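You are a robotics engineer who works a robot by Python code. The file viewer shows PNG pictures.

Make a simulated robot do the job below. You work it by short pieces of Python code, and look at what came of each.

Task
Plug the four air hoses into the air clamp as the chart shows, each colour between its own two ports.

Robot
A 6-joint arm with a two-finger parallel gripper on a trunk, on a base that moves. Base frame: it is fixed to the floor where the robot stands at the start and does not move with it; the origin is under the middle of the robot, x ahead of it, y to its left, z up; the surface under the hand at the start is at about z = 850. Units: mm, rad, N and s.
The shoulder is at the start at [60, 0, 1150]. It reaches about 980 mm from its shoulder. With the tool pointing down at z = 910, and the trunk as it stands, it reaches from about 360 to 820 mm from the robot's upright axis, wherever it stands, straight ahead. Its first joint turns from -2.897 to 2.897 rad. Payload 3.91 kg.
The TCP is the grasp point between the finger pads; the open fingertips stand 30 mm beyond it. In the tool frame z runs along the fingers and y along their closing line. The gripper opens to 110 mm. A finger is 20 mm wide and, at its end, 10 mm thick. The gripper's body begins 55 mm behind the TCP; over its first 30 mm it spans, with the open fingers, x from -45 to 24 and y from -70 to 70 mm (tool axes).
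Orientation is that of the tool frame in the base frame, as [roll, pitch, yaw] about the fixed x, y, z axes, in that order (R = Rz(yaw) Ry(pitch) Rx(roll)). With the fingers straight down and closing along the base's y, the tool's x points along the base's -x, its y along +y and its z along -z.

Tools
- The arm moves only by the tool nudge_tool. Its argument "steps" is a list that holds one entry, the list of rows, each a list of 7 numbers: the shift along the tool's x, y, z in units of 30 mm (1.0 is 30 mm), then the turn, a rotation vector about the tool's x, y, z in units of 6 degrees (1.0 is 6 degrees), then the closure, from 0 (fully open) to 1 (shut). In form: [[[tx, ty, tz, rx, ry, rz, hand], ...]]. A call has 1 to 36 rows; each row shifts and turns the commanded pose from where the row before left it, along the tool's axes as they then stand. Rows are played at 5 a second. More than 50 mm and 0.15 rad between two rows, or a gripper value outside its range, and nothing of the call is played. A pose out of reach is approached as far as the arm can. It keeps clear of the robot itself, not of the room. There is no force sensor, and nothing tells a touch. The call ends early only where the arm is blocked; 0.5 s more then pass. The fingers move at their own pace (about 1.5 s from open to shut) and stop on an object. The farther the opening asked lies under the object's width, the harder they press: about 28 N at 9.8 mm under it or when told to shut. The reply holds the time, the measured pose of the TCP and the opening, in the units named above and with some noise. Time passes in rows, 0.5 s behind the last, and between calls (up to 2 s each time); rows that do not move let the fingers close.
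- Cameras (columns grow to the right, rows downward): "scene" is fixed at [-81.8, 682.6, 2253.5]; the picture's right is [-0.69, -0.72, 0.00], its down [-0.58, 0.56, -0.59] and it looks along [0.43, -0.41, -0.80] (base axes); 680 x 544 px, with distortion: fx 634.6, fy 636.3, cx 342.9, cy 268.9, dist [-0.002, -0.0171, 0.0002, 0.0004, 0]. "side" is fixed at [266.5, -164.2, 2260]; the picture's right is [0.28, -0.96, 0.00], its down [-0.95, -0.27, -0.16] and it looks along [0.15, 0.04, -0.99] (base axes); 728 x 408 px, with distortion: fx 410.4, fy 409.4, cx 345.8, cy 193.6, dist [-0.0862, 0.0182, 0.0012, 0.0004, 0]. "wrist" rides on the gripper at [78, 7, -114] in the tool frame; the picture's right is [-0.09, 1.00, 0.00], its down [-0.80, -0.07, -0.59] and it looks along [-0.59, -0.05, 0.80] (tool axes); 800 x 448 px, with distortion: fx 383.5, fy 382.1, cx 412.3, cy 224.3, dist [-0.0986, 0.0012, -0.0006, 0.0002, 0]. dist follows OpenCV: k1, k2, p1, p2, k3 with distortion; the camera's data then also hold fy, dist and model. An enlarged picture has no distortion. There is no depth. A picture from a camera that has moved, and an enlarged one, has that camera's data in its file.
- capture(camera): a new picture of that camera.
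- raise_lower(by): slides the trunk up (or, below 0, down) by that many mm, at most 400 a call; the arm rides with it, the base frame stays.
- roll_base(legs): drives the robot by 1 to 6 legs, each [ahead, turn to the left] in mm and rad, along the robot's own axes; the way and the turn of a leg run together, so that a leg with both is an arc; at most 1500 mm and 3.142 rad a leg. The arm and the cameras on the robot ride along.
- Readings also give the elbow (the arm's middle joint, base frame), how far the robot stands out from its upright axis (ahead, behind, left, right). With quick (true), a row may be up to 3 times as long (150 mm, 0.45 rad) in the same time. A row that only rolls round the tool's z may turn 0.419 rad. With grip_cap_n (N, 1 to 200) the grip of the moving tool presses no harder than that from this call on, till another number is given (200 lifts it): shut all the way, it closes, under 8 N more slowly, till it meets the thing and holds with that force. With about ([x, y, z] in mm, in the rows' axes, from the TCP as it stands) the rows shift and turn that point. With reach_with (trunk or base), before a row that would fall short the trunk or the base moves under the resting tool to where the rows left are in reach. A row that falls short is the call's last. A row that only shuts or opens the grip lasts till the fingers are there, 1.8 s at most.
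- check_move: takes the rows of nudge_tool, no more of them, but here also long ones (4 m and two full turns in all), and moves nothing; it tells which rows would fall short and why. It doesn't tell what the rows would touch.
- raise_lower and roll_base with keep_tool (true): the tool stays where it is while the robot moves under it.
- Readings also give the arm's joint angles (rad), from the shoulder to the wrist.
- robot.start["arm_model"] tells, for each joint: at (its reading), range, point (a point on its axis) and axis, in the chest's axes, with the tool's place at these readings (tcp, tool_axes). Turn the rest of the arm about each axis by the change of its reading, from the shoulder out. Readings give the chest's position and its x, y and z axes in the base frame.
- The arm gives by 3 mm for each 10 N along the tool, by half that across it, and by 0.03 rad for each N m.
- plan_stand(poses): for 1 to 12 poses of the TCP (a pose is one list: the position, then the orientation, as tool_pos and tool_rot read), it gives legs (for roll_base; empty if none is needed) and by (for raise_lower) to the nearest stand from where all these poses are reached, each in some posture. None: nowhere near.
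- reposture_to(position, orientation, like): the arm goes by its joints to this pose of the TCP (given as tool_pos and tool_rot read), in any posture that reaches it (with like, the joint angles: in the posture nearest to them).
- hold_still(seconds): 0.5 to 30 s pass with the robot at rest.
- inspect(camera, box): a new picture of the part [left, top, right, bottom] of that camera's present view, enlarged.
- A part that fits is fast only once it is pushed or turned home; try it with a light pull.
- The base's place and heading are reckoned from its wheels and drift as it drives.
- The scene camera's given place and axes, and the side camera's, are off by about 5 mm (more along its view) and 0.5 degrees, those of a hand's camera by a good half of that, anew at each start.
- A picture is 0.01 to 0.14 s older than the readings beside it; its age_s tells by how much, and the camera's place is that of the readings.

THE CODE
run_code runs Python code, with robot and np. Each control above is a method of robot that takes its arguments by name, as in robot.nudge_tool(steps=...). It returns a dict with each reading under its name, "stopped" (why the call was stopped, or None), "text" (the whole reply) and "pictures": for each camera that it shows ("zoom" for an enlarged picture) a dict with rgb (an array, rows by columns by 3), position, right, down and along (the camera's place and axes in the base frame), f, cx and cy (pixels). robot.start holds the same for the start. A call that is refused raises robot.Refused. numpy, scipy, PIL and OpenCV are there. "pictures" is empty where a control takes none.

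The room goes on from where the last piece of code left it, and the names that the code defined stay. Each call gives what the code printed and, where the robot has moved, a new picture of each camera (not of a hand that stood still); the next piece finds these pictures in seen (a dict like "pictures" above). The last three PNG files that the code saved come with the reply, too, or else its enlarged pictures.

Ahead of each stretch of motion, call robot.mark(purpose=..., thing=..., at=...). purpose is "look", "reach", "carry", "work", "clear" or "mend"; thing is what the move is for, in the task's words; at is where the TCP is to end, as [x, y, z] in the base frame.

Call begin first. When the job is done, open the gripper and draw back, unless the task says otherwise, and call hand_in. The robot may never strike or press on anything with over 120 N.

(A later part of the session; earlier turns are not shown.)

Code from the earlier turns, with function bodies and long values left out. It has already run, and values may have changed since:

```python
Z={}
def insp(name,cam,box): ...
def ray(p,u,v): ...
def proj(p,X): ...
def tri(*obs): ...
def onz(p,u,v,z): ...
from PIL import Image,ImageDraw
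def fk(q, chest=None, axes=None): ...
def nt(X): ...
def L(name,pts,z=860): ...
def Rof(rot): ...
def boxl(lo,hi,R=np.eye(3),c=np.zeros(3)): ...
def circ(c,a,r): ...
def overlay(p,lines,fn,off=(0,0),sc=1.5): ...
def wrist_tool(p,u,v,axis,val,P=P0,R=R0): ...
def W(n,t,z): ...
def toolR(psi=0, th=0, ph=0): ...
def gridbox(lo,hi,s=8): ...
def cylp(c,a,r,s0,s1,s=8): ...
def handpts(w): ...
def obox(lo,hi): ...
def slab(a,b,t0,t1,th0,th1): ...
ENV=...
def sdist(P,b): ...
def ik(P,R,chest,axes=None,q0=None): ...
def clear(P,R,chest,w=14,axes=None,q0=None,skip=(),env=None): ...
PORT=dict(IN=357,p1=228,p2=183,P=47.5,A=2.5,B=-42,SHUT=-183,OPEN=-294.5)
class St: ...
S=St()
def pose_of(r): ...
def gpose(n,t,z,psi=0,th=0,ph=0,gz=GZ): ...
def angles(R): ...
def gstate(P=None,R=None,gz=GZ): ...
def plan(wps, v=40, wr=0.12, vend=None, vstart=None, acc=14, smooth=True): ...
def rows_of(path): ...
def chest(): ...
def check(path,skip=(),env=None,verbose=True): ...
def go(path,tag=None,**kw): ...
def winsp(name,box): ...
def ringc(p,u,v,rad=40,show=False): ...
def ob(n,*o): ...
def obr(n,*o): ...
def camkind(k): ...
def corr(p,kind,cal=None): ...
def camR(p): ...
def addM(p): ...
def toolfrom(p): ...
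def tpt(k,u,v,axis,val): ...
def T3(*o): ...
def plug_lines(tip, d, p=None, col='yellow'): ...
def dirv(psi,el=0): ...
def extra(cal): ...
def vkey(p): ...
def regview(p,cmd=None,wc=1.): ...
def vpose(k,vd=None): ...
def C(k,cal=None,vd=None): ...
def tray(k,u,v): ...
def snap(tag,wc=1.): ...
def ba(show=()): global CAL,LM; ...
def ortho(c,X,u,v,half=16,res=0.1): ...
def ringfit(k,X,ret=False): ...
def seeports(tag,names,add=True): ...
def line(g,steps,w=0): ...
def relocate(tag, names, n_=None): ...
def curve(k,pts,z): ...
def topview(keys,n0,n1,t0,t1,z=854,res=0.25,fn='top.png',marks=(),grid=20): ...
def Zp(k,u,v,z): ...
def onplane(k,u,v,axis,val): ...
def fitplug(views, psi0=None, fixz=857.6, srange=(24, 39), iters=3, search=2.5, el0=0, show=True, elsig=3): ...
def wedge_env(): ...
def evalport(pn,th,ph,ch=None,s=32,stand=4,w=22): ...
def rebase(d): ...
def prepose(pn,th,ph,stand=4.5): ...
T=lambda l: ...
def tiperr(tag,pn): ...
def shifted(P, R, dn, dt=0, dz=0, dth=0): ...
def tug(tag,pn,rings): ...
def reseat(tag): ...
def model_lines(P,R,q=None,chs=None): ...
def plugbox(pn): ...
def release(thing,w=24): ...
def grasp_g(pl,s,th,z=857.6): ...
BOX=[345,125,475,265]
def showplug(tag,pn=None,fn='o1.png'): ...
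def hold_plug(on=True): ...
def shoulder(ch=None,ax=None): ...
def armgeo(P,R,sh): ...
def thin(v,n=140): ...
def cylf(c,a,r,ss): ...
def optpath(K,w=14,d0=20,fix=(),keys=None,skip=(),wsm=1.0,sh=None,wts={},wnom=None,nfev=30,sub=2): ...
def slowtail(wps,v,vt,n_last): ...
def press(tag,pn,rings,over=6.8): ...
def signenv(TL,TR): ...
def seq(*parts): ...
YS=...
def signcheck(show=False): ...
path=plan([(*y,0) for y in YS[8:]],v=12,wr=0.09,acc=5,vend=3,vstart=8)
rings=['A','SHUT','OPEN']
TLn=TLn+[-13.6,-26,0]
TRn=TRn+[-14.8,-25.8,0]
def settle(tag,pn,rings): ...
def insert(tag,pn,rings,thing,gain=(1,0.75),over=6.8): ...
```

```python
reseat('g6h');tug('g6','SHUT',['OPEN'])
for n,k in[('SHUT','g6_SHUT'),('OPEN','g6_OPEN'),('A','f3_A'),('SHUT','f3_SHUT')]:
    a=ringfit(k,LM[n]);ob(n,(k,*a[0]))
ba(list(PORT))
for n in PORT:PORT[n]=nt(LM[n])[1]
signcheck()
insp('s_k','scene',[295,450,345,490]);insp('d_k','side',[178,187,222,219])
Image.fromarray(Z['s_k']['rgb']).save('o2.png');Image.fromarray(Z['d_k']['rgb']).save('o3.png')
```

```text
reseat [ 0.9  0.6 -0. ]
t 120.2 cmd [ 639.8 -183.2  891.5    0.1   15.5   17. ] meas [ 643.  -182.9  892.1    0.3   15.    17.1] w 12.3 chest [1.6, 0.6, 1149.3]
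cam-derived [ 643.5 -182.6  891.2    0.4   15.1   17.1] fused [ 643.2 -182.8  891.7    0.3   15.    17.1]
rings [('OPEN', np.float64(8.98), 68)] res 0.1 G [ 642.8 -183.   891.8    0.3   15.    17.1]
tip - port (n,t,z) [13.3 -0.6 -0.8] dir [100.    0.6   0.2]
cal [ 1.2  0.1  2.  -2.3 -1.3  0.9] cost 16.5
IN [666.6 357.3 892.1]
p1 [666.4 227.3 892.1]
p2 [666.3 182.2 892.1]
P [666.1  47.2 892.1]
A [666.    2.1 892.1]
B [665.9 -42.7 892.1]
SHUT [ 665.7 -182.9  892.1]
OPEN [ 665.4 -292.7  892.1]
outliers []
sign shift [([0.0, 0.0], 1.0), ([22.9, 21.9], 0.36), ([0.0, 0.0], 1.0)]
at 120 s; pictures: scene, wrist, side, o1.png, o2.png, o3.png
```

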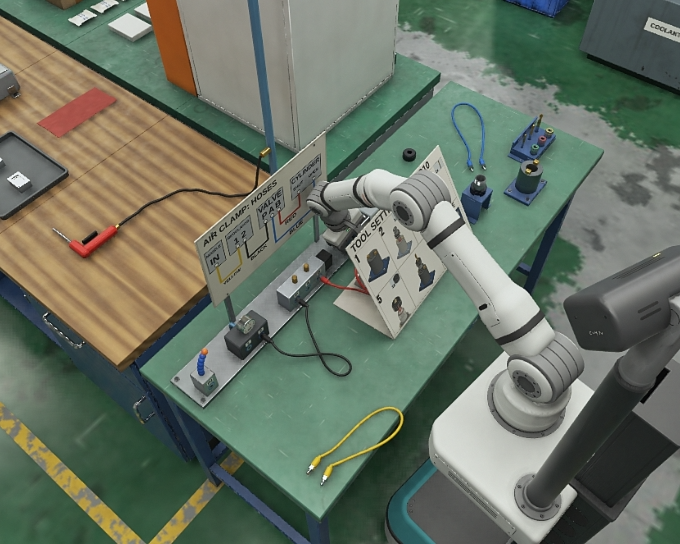

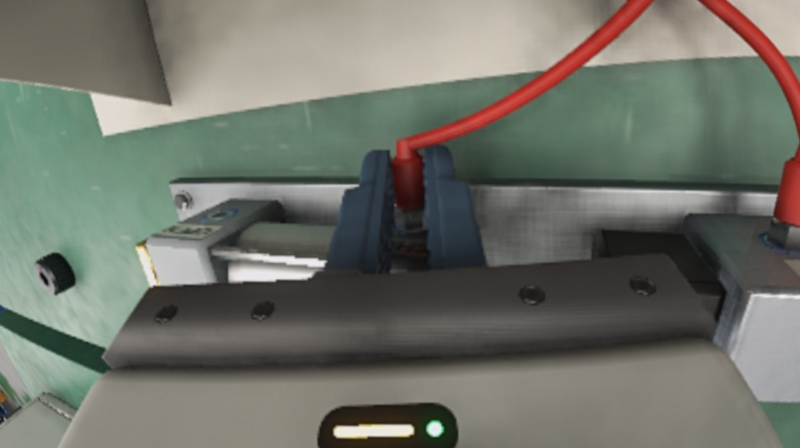

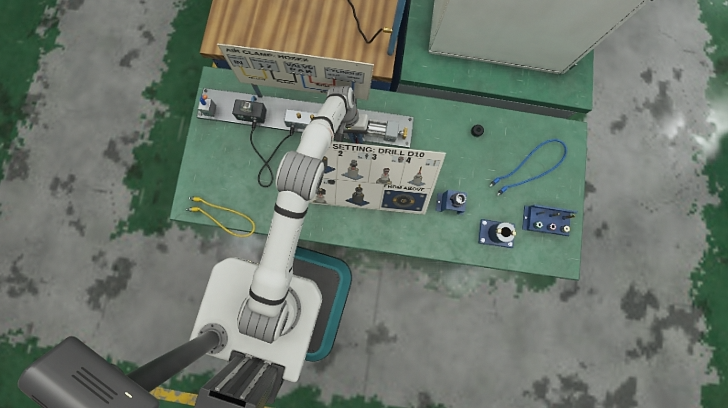

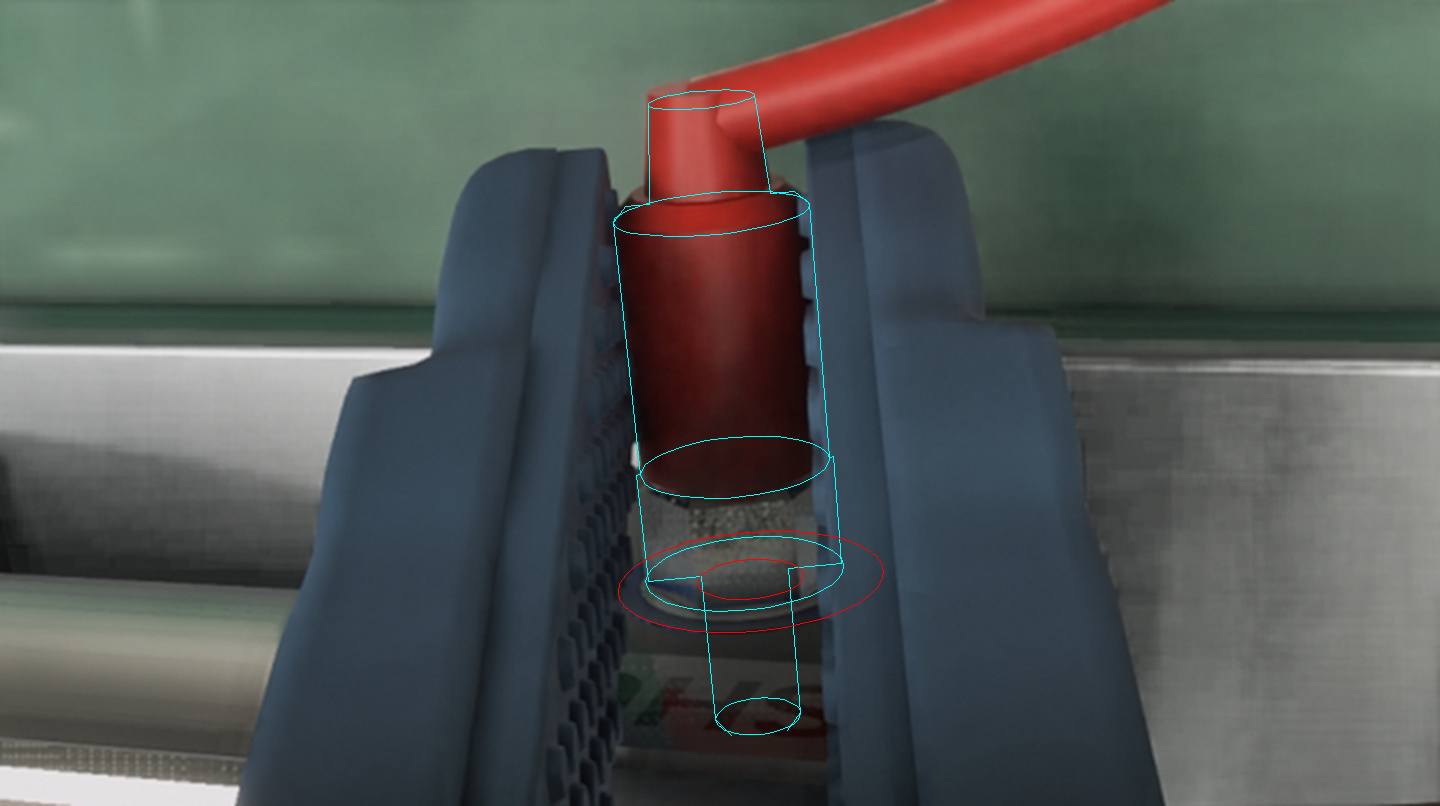

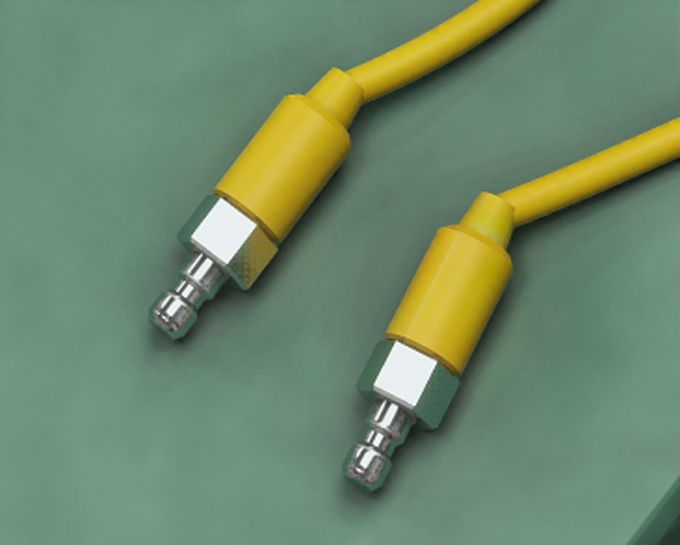

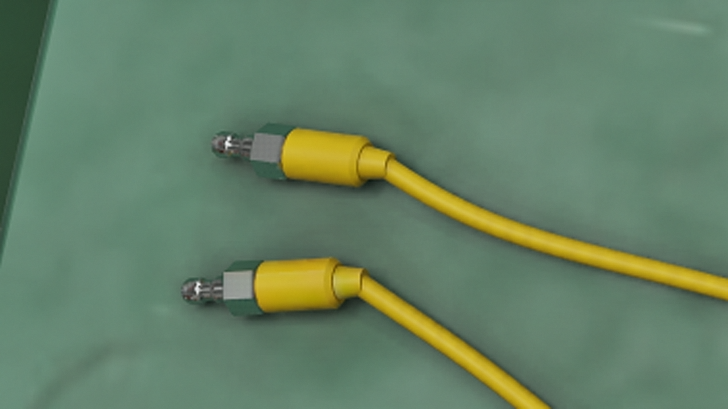

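```python
y1=fitplug({'s_k':[(166,328,0.7),(346,82,49.5)],'d_k':[(213,144,0.5),(388,165,49.5),(285,154,21.7)]})
y2=fitplug({'s_k':[(363,481,0.7),(497,203,49.5)],'d_k':[(183,292,0.5),(362,281,49.5),(257,286,21.7)]},show=False)
hold_plug(False);ENV['plugS']=plugbox('SHUT');ENV['hoseR']=obox((590,-185,860),(632,-40,900))
for pn in['p1','IN']:
    for th in(-10,-15):print(pn,th,evalport(pn,th,0))
g0=gstate(*S.seat);up=nt(-S.seat[1][:,2])
K=[g0,g0+np.r_[up*12,0,0,0],g0+np.r_[up*26,0,0,0],(632,-145,925,-5,15,15),(628,-105,935,-15,14,12),(622,-60,945,-20,13,8),(614,-10,955,-15,10,4),(600,45,962,0,6,0),(570,110,965,20,2,0)]
YE=optpath(K,w=24,keys=['sign','rib1','chart','valve','solen','btn1','btn2','plugP','plugB','plugS','cyl','hoseR'],wts={('finger','plugS'):0.5,('finger','cyl'):0.5,'hoseR':0.4})
```

```text
tip [364.2 371.3 856.8] psi 91.9 el -1.5 r 6.99 grip(32) [365.2 339.3 857.7] rms 0.65 32
tip [323.1 370.8 857.2] psi 102.0 el -1.4 r 6.99 grip(32) [329.8 339.5 858. ] rms 0.66 32
p1 -10 [(8.6, 'finger', 'reg'), (16.3, 'finger', 'plug2'), (17.4, 'body', 'gauge'), (28.2, 'finger', 'rail')]
p1 -15 [(8.4, 'finger', 'reg'), (16.3, 'finger', 'plug2'), (23.7, 'body', 'gauge'), (28.2, 'finger', 'rail')]
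IN -10 [(5.1, 'body', 'spout'), (8.6, 'finger', 'noz'), (28.2, 'finger', 'rail'), (29.3, 'flange', 'spout')]
IN -15 [(8.4, 'finger', 'noz'), (13.4, 'body', 'spout'), (28.2, 'finger', 'rail'), (32.7, 'finger', 'spout')]
[ 643.1 -183.2  891.5    0.1   15.    17. ] [(0.3, 'finger', 'hoseR'), (2.5, 'finger', 'cyl'), (2.6, 'finger', 'plugS')] 652
[ 640.1 -170.   933.2    0.5   16.5   13.3] [(16.4, 'finger', 'cyl'), (16.6, 'cam', 'sign'), (16.9, 'wrist', 'chart')] 653
[ 636.5 -154.7  962.6    1.2   17.5   10.4] [(17.2, 'wrist', 'chart'), (20.4, 'cam', 'sign'), (26.5, 'flange', 'chart')] 653
[ 630.5 -131.4  979.5    2.3   17.3    7.9] [(22.1, 'cam', 'sign'), (24.2, 'wrist', 'chart'), (33.6, 'flange', 'chart')] 645
[622.2 -98.4 986.9   4.2  15.9   5.8] [(20.9, 'cam', 'sign'), (39.1, 'wrist', 'chart'), (46.9, 'flange', 'chart')] 628
[611.6 -56.2 987.4   7.   13.5   4. ] [(18.7, 'cam', 'sign'), (41.3, 'flange', 'sign'), (47.9, 'body', 'sign')] 605
[599.   -6.  982.5  10.7  10.1   2.5] [(22.3, 'cam', 'sign'), (25.8, 'flange', 'sign'), (35.8, 'body', 'sign')] 579
[584.9  50.3 974.5  15.1   6.2   1.2] [(30.5, 'body', 'sign'), (46.9, 'flange', 'sign'), (59.1, 'cam', 'sign')] 553
[570. 110. 965.  20.   2.   0.] [(71.6, 'body', 'sign'), (82.9, 'finger', 'plugP'), (88.1, 'finger', 'valve')] 532
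at 120 s; pictures: fit.png
```

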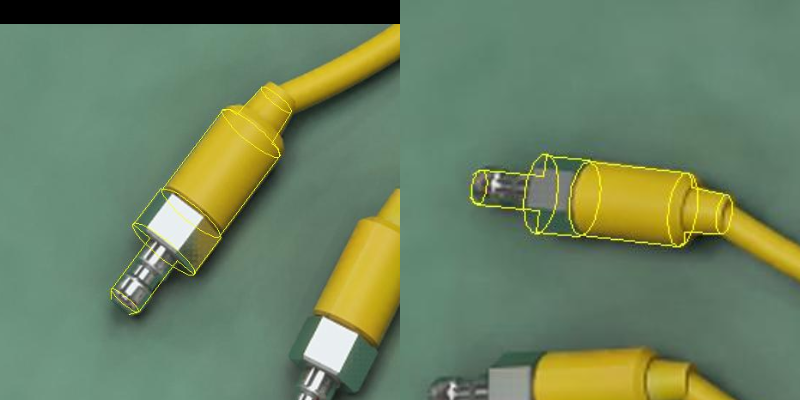

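```python
g=grasp_g(y1,32,-10,857.4);h=g.copy();h[:3]+=nt(-toolR(*g[3:])[:,2])*35
release("red hose, second plug")
robot.mark(purpose="reach",thing="yellow hose, first plug",at=gpose(*g)[0].round().tolist())
path=seq(([(*(g0+np.r_[up*16,0,0,0]+[-3,0,0,0,0,0]),24),(*YE[1],24),(*YE[2],24)],dict(v=16,vstart=6,vend=16,acc=8)),([(*y,24) for y in YE[3:-1]]+[(520,160,955,38,-2,0,26),(400,295,915,80,-10,0,28),(*h,28),(*g,28)],dict(v=36,wr=0.14,vend=2,acc=8,vstart=16)))
o=check(path,skip=[('finger','table'),('finger','hoseR')]);t=robot.check_move(steps=[rows_of(path)])['text'];print(t)
if o[0][0][0]>2 and 'every row' in t:
    r=go(path);snap('h1');winsp('h1c',BOX);signcheck()
    overlay(C('h1c'),plug_lines(y1[0],y1[1],C('h1c'),'cyan'),'o1.png',sc=1.8)
    P,R=vpose('h1');print(R.T@(y1[0]-P))
```

```text
t 121.0 cmd [ 643.1 -183.2  891.5    0.1   15.    17. ] meas [ 643.3 -183.2  892.6    0.3   15.2   17. ] w 23.3 chest [0.3, 0.3, 1149.9]
28 rows [((2.7, 0), ('finger', 'plugS')), ((3.2, 0), ('finger', 'cyl')), ((14.4, 3), ('cam', 'sign')), ((15.1, 1), ('wrist', 'chart')), ((25.7, 0), ('finger', 'rail')), ((25.8, 2), ('flange', 'chart')), ((26.5, 10), ('flange', 'sign'))] q end [-0.93, 0.71, 0.0, 2.13, 0.63, 0.22, -1.43]
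every row is in reach
t 127.1 cmd [365.2 339.3 857.4  91.9 -10.   -0. ] meas [366.7 339.  858.7  92.  -10.1  -0.1] w 27.7 chest [0.2, 0.4, 1149.9]
cam-derived [366.1 339.4 857.2  92.  -10.    0. ] fused [366.  339.2 857.8  92.  -10.   -0. ]
sign shift [([0.0, 0.0], 1.0), ([22.8, 22.0], 0.38), ([0.0, 0.0], 1.0)]
[-31.4   0.8  32.5]
at 127 s; pictures: scene, wrist, side, o1.png
```

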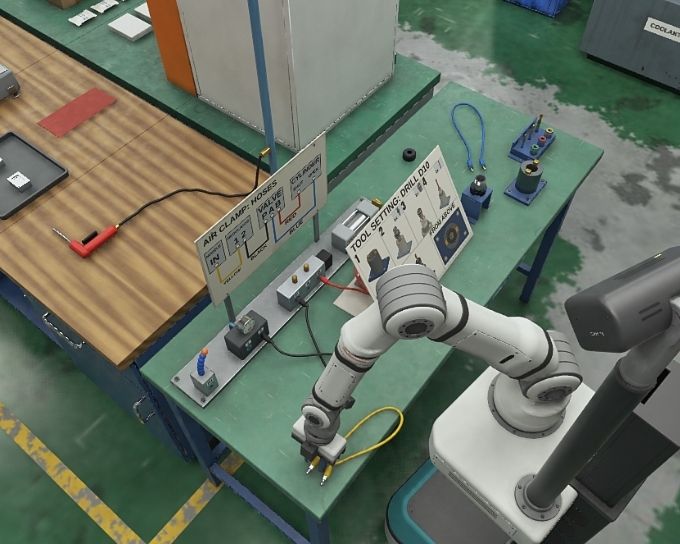

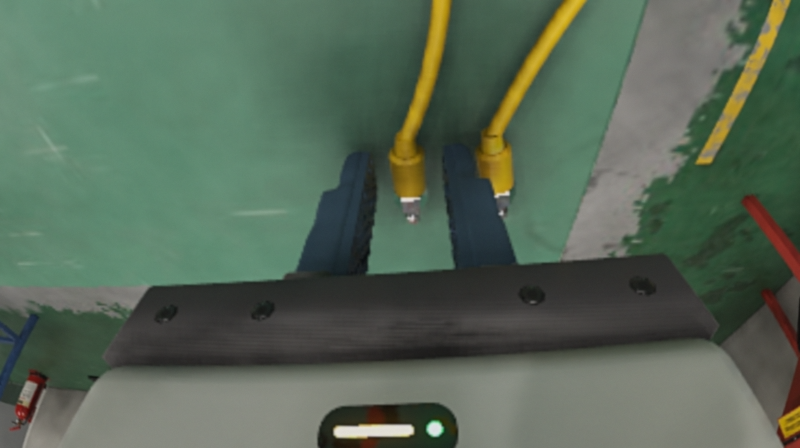

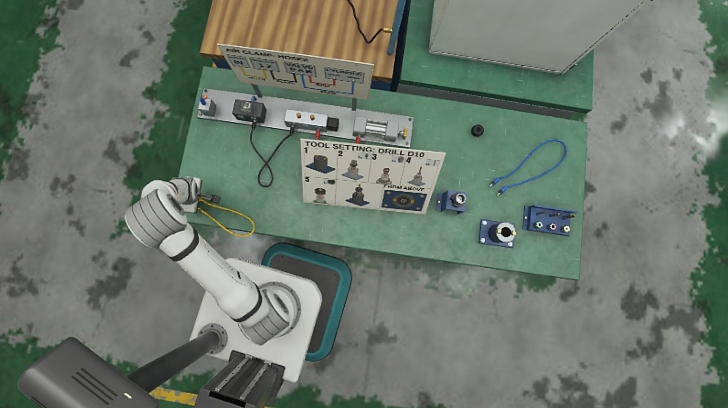

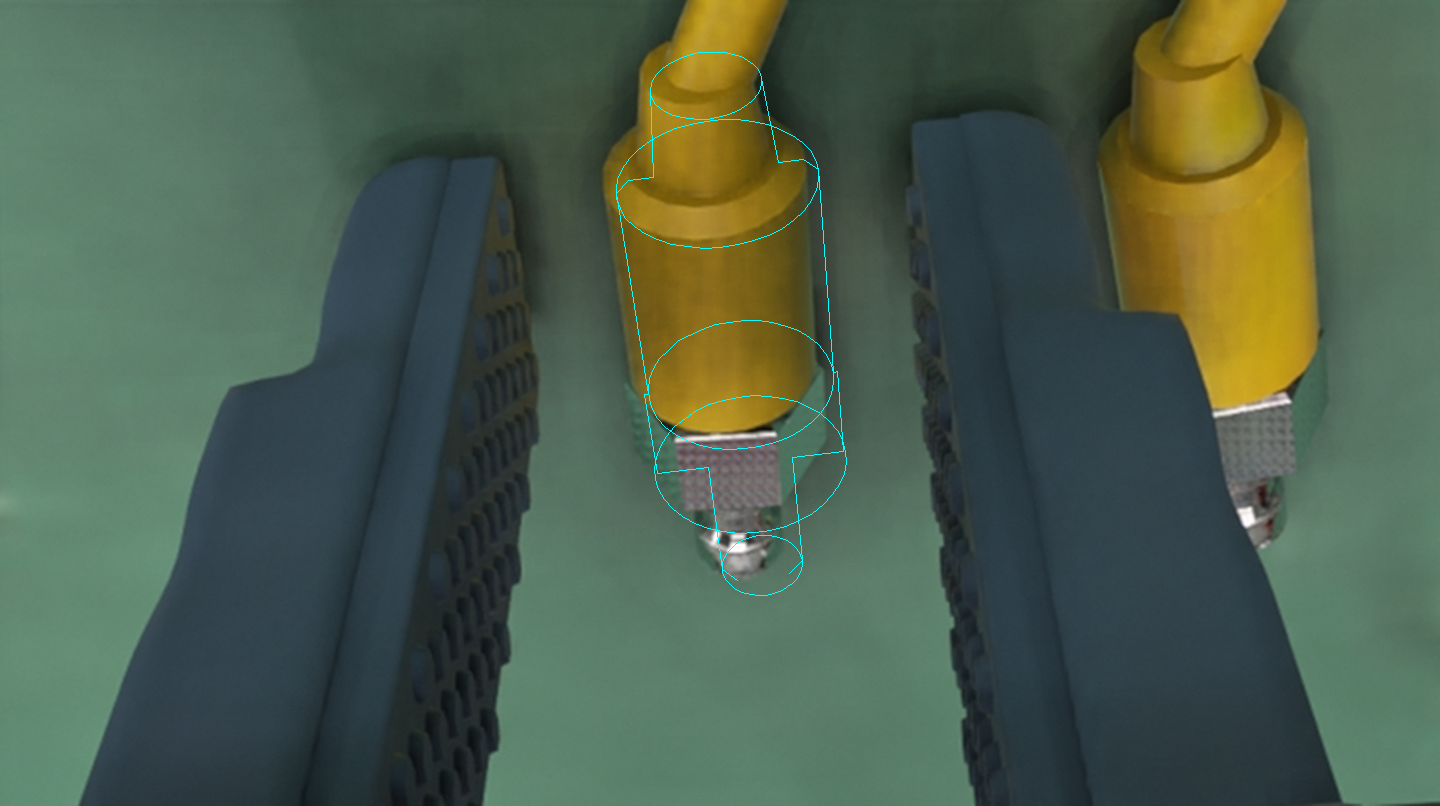

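```python
go([(S.P,S.R,0)]);snap('h2');winsp('h2c',BOX);insp('s_k2','scene',[295,450,345,490])
```

```text
t 128.1 cmd [365.2 339.3 857.4  91.9 -10.   -0. ] meas [366.7 338.9 858.2  92.  -10.1  -0.1] w 13.6 chest [0.2, 0.4, 1149.9]
cam-derived [366.2 339.4 856.9  92.  -10.   -0. ] fused [366.1 339.2 857.5  92.  -10.   -0.1]
at 128 s; pictures: scene, wrist, side, 341_zoom.png, 342_zoom.png
```

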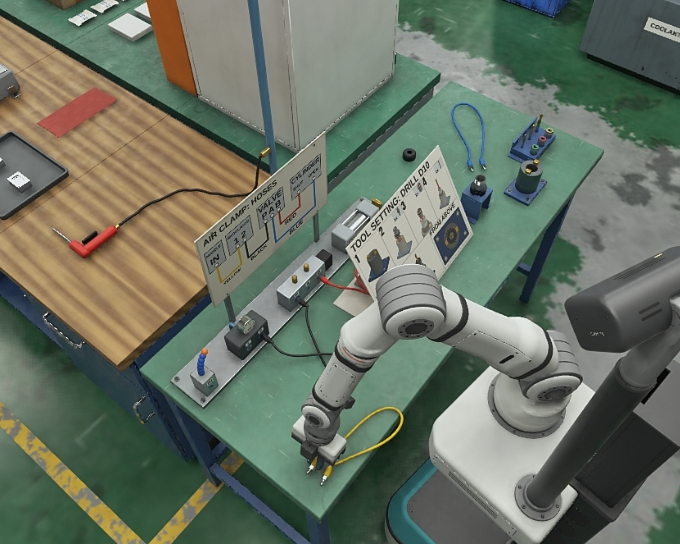

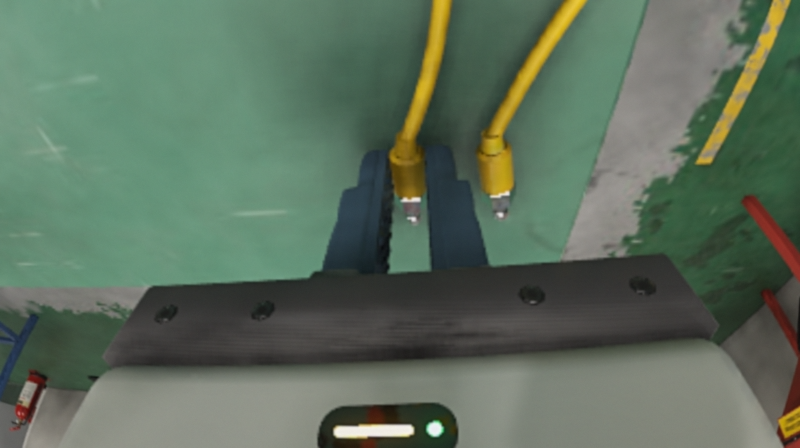

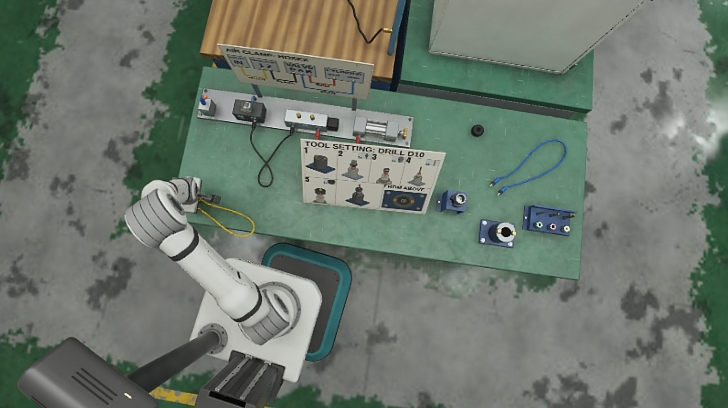

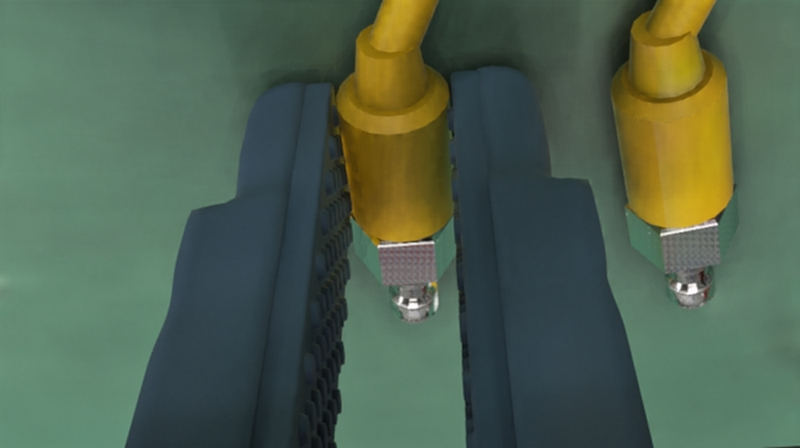

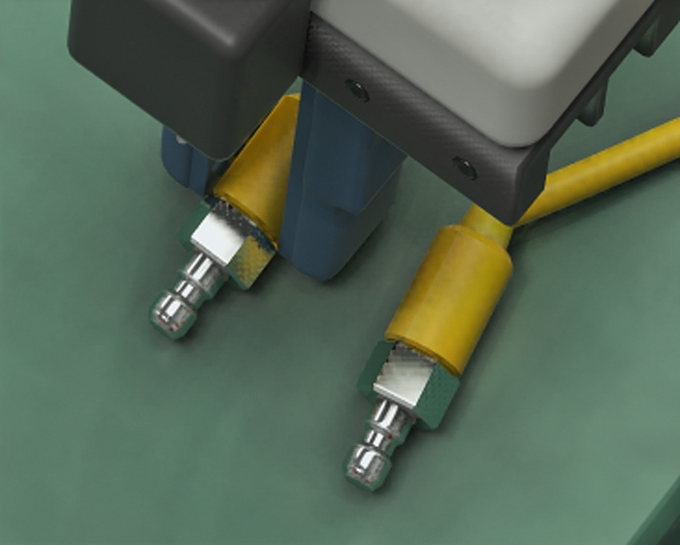

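```python
P,R=vpose('h2')
for nm,a,b in[('hbl',(378,246),(212,208)),('hbr',(433,243),(246,238)),('hfl',(382,284),(191,237)),('hfr',(436,282),(224,265)),('tip',(415,309),(166,328))]:
    X,e=tri((C('h2c'),*a),(C('s_k2'),*b));print(nm,nt(X),R.T@(X-P),e)
X,e=tri((C('h2c'),388,37),(C('s_k'),346,82));print('back',nt(X),R.T@(X-P),e)
X,e=tri((C('d_k'),388,165),(C('s_k'),346,82));print('back2',nt(X),e)
X,e=tri((C('d_k'),213,144),(C('s_k'),166,328));print('tip2',nt(X),e)
c=C('d_k');print([nt(onz(c,u,v,858)) for u,v in[(212,144),(251,148),(284,153),(364,161),(389,165)]])
dT=R.T@dirv(gstate(P,R)[3],0);tipT=R.T@(y1[0]-P);tipT[1]=0;tipT+=R.T@np.array([0,0,857.8-y1[0][2]]);print(tipT,dT)
showplug('h2');overlay(C('s_k2'),plug_lines(P+R@tipT,R@dT,C('s_k2'),'cyan'),'o2.png',sc=1.8)
```

```text
hbl [369.4 351.6 860.8] [-12.7  -3.7  24.9] [0.2 0.2]
hbr [361.9 352.  860.4] [-13.2   3.7  25.4] [0.2 0.2]
hfl [369.  357.7 861.9] [-18.9  -3.6  24.9] [0.5 0.5]
hfr [361.7 357.9 861.9] [-19.4   3.7  25. ] [0.4 0.4]
tip [364.7 370.1 855. ] [-30.1   0.3  33.9] [0.8 0.8]
back [366.1 321.  857.7] [17.9  0.6 22.7] [0.1 0.1]
back2 [365.6 321.4 859.4] [0.1 0.1]
tip2 [364.  370.6 856.8] [0.5 0.5]
[array([364.4, 370.6, 858. ]), array([364.8, 359.8, 858. ]), array([364.8, 350.7, 858. ]), array([365.9, 328.6, 858. ]), array([365.8, 321.7, 858. ])]
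[-31.7   0.   31.3] [-1.   0.   0.2]
at 128 s; pictures: o1.png, o2.png
```

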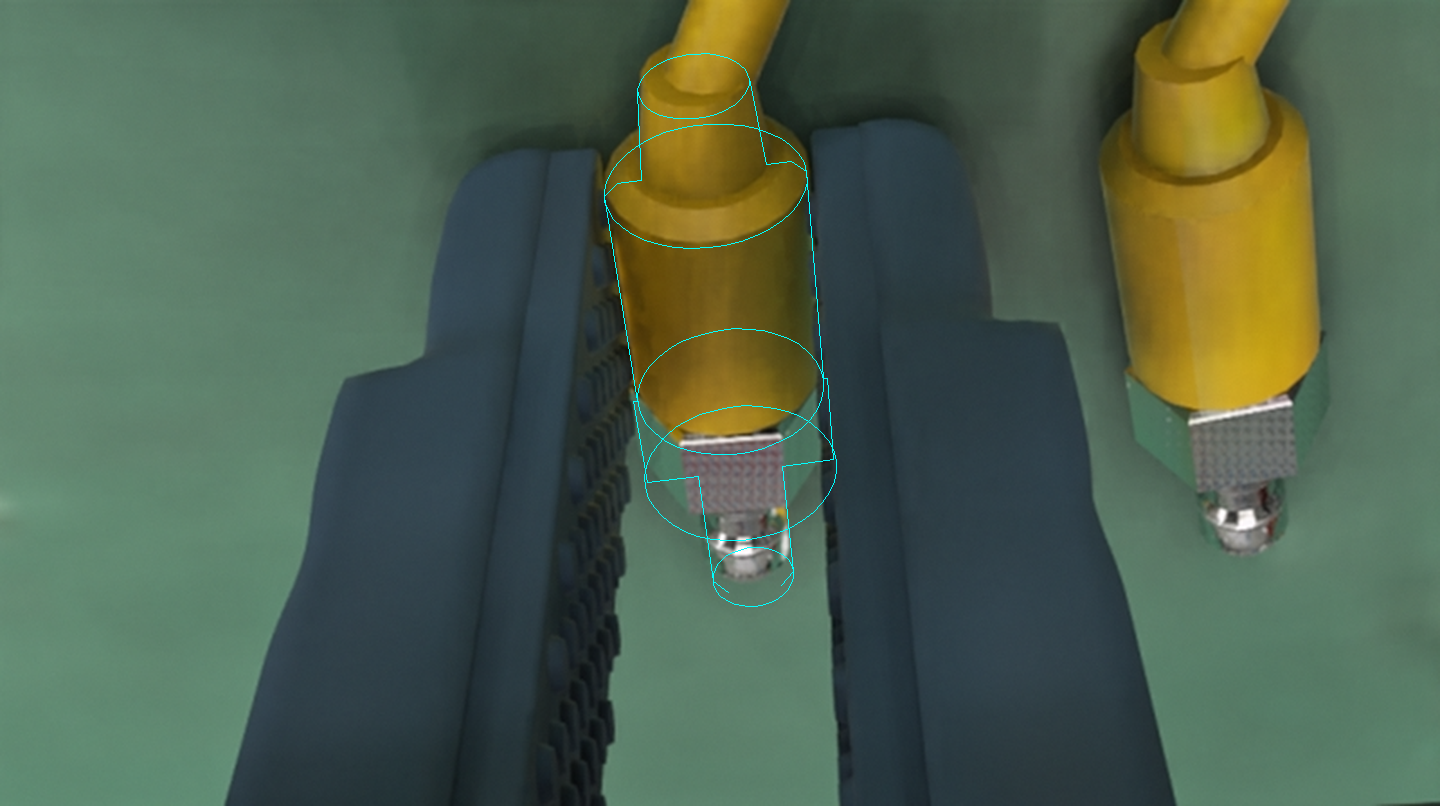

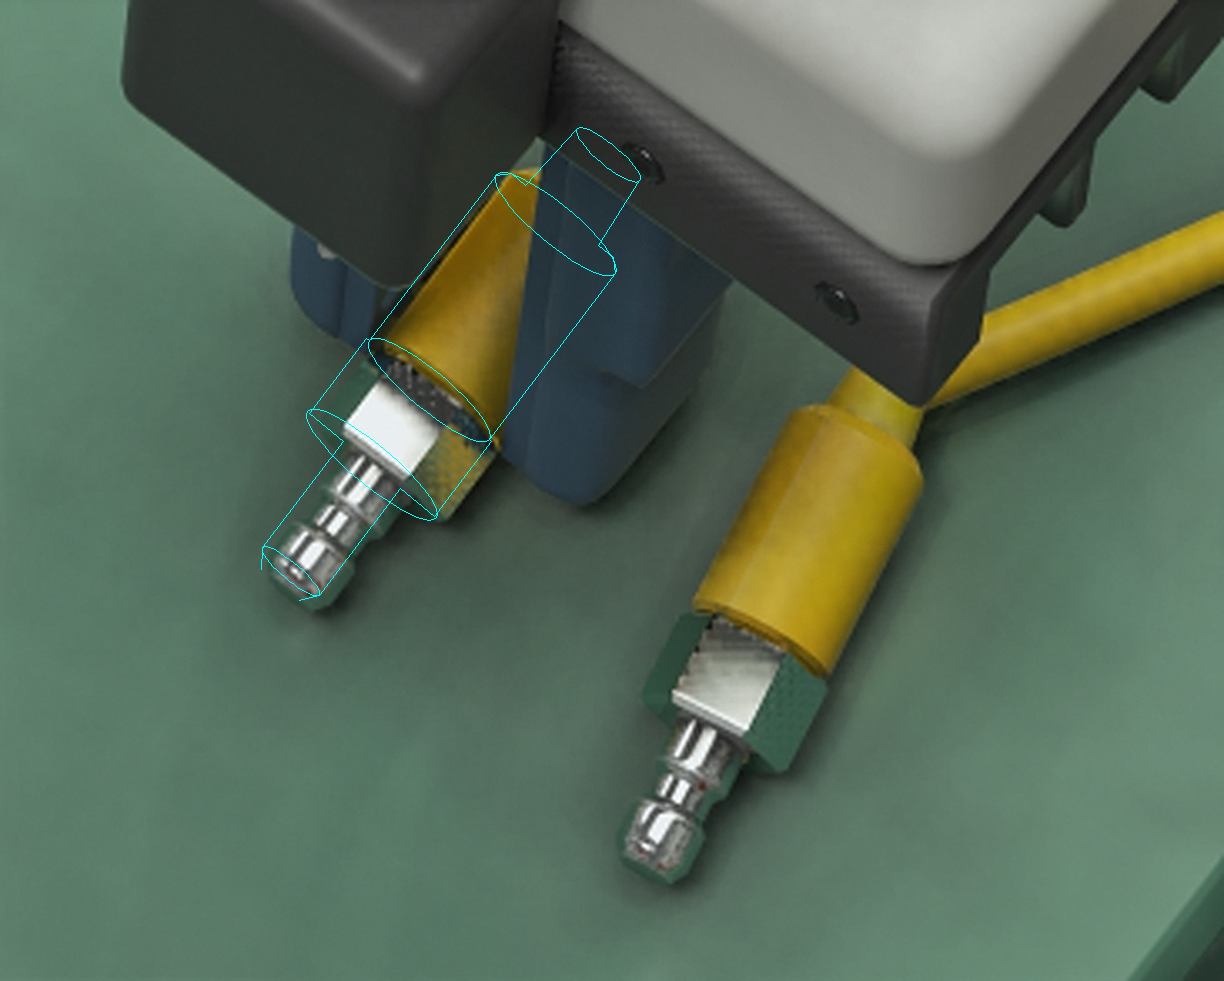

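```python
P,R=vpose('h2');dT=R.T@dirv(gstate(P,R)[3],-3.2);tipT=np.array([-30.9,0,33.2]);print(dT,nt(P+R@tipT))
showplug('h2');overlay(C('s_k2'),plug_lines(P+R@tipT,R@dT,C('s_k2'),'cyan'),'o2.png',sc=1.8)
```

```text
[-1.  -0.   0.2] [365.  370.8 855.8]
at 128 s; pictures: o1.png, o2.png
```

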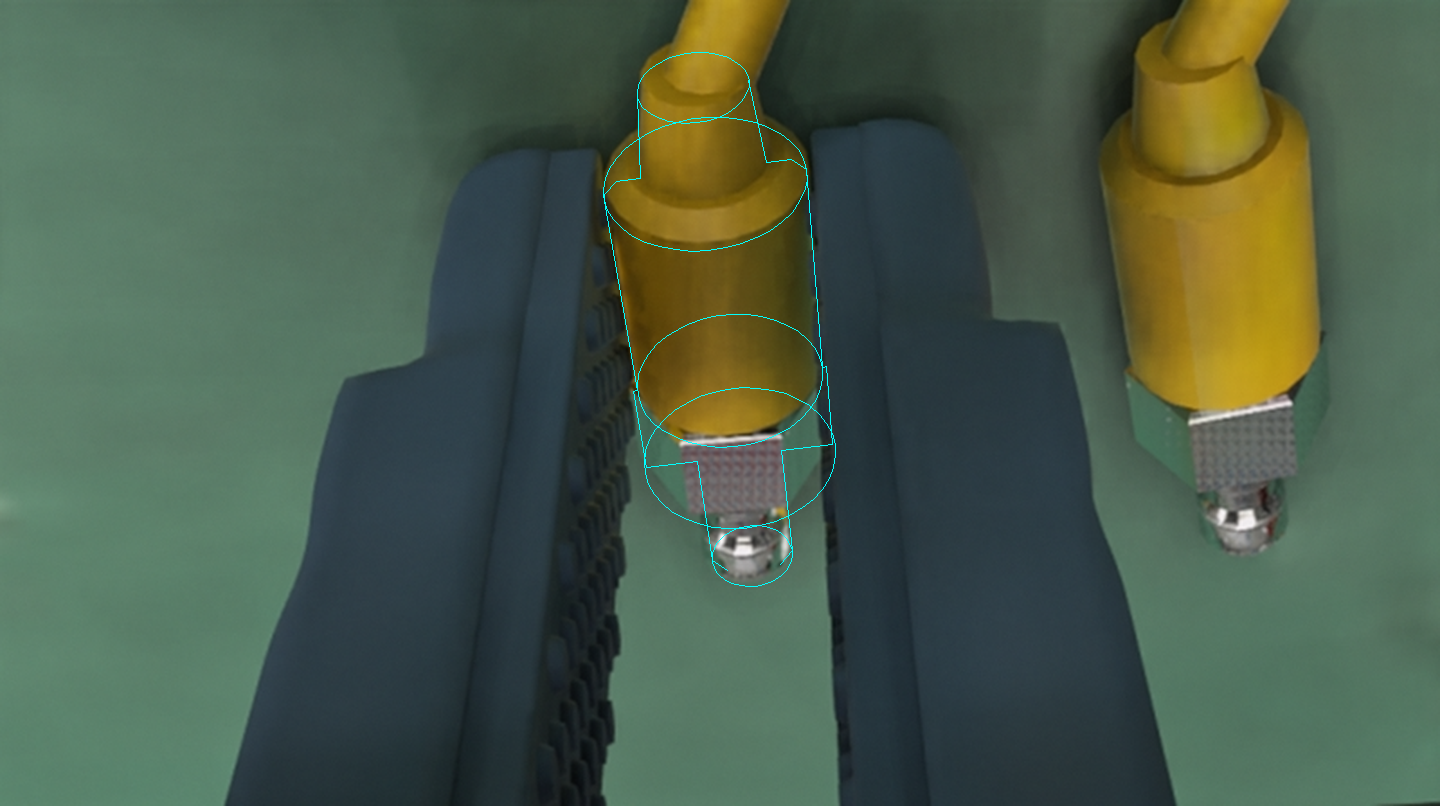

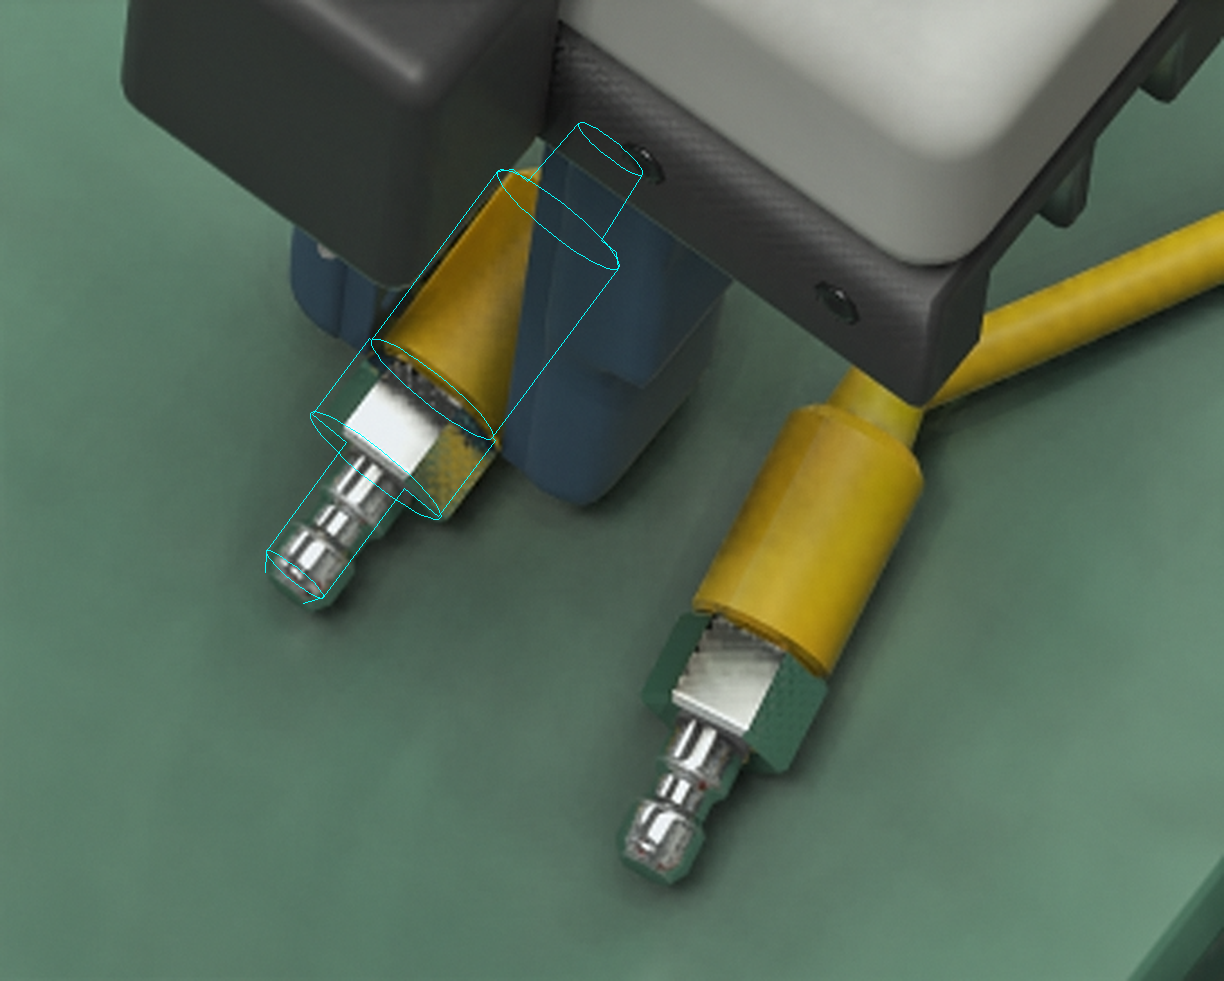

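```python
dT=R.T@dirv(gstate(P,R)[3],-3.8);tipT=np.array([-30.4,0,33.3]);hold_plug()
g=prepose('p1',-13.8,0,4.5);print(g)
robot.mark(purpose="carry",thing="yellow hose to regulator port 1",at=gpose(g[0]+17,*g[1:])[0].round().tolist())
path=plan([(380,340,890,85,-10,0,0),(490,310,915,42,-12,0,0),(590,245,900,6,-13.8,0,0),(*g,0)],v=30,wr=0.14,acc=7)
check(path[1:],skip=[('finger','table')]);t=robot.check_move(steps=[rows_of(path)])['text'];print(t)
r=go(path);snap('h3');rings=['IN','p1','A'];relocate('h3',rings);e=showplug('h3','p1')
c=insp('s_k','scene',[230,325,275,365]);P,R=vpose('h3');overlay(C('s_k'),plug_lines(P+R@tipT,R@dT,C('s_k'),'cyan'),'o2.png',sc=1.5)
```

```text
[630.6 227.2 892.    0.1 -13.8  -0. ]
17 rows [((4.1, 16), ('plug', 'reg')), ((20.3, 16), ('finger', 'plug2')), ((20.9, 0), ('plug', 'table')), ((24.2, 16), ('plug', 'rail')), ((24.7, 16), ('finger', 'reg')), ((29.8, 16), ('plug', 'plug2')), ((32.1, 16), ('finger', 'rail'))] q end [-0.57, 0.82, 0.0, 1.69, -0.25, 0.42, 0.64]
every row is in reach
t 132.6 cmd [630.6 227.2 892.    0.1 -13.8  -0. ] meas [631.2 227.  892.6   0.  -13.8  -0.1] w 13.6 chest [0.3, 0.3, 1149.9]
cam-derived [630.9 226.3 892.4  -0.  -13.7   0.1] fused [630.9 226.9 892.3   0.  -13.8   0. ]
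rings [('IN', np.float64(8.96), 72), ('p1', np.float64(9.0), 40), ('A', np.float64(8.99), 72)] res 0.1 G [630.3 226.7 892.8   0.  -13.8   0.1]
tip - port (n,t,z) [-4.8 -0.6  0.8] dir [100.    0.   -0.1]
at 133 s; pictures: scene, wrist, side, o1.png, o2.png
```

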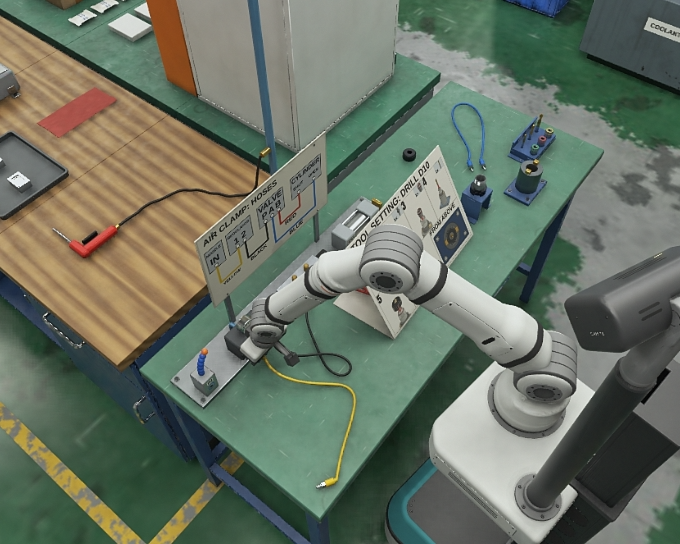

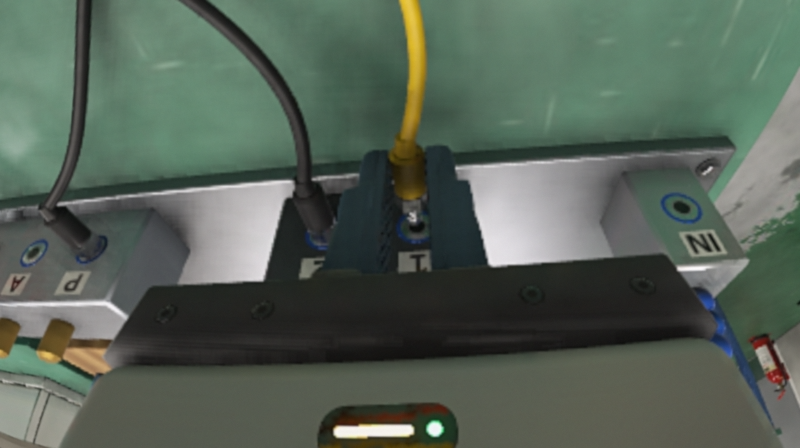

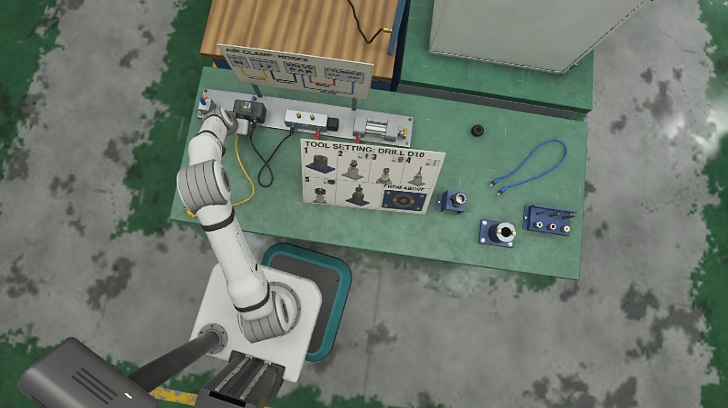

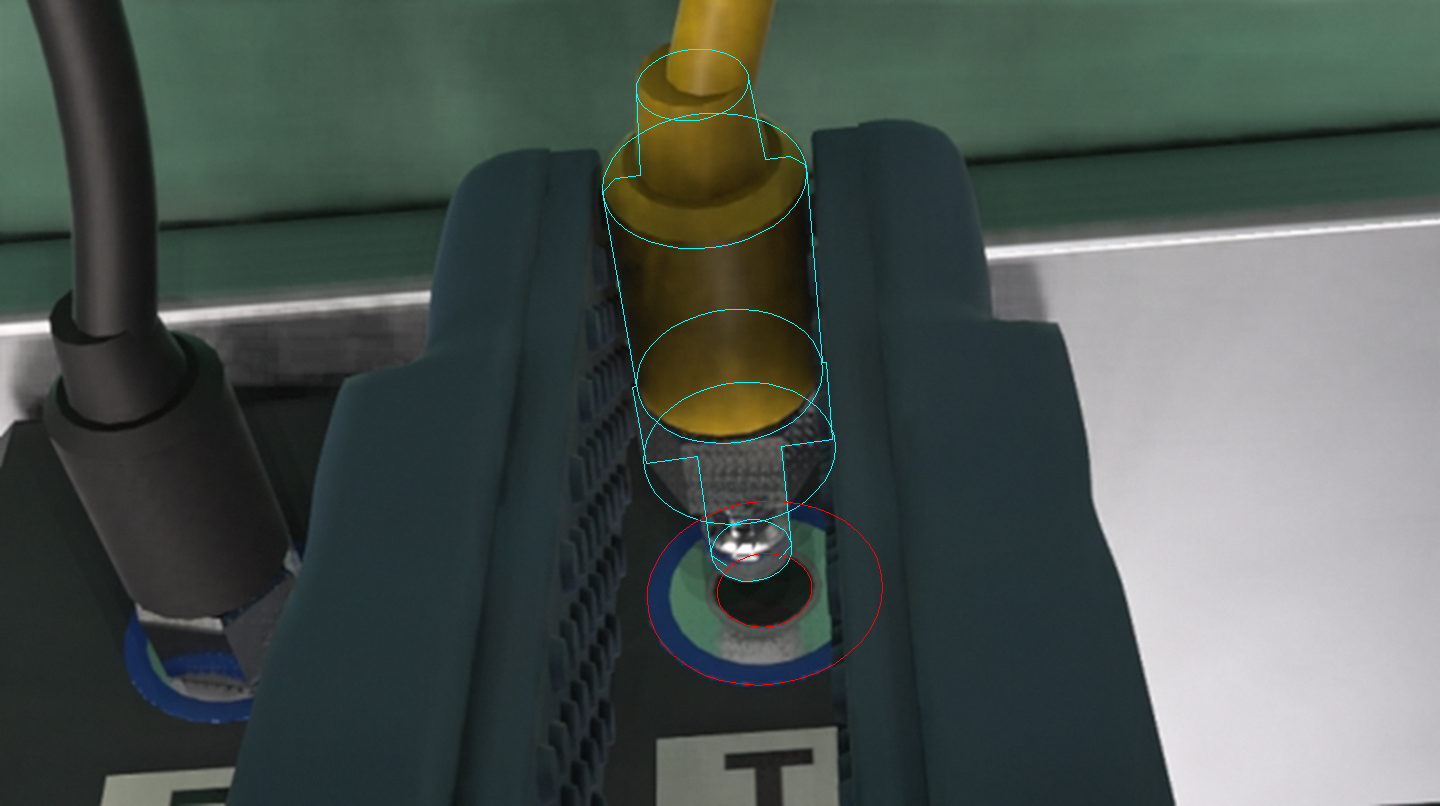

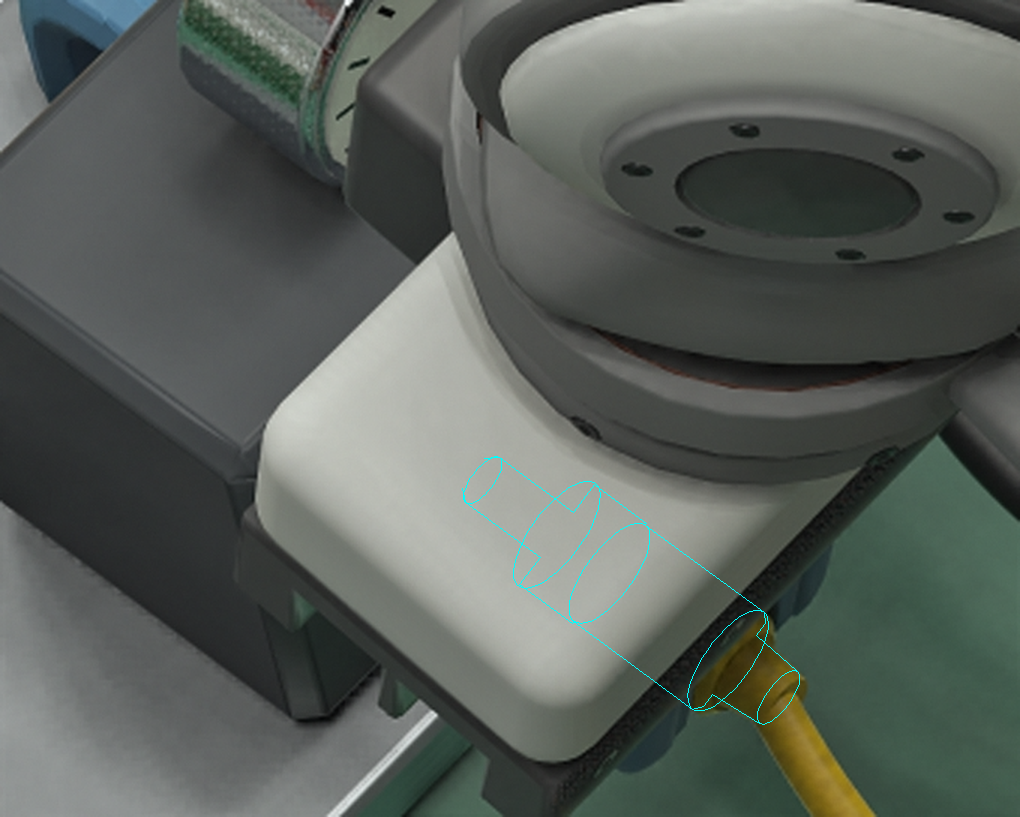

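```python
insert('h3','p1',['IN','A'],"push yellow hose into regulator port 1")
```

```text
err [-4.8 -0.6  0.6]
t 133.8 cmd [641.4 227.8 891.3   0.1 -13.8  -0. ] meas [640.3 227.7 892.8   0.  -13.6   0.1] w 13.6 chest [0.0, 0.5, 1149.8]
cam-derived [638.8 226.7 893.7   0.  -13.5   0.1] fused [639.8 227.3 893.    0.  -13.6   0.1]
rings [('IN', np.float64(8.93), 72), ('A', np.float64(8.98), 72)] res 0.2 G [638.9 227.4 892.7   0.  -13.6   0.1]
after entry [3.8 0.2 0.6]
t 135.1 cmd [655.2 227.8 891.3   0.1 -14.8  -0. ] meas [648.6 227.4 892.3  -0.  -13.9   0.4] w 13.6 chest [-1.3, 0.4, 1150.1]
cam-derived [646.7 227.4 891.   -0.1 -13.9   0.5] fused [647.7 227.4 891.6  -0.1 -13.9   0.5]
rings [('IN', np.float64(9.01), 72), ('A', np.float64(9.08), 72)] res 0.1 G [648.  227.5 892.4  -0.1 -13.9   0.5]
tip - port (n,t,z) [12.9  0.2  0.5] dir [100.   -0.1   0.2]
at 135 s; pictures: scene, wrist, side, o1.png
```

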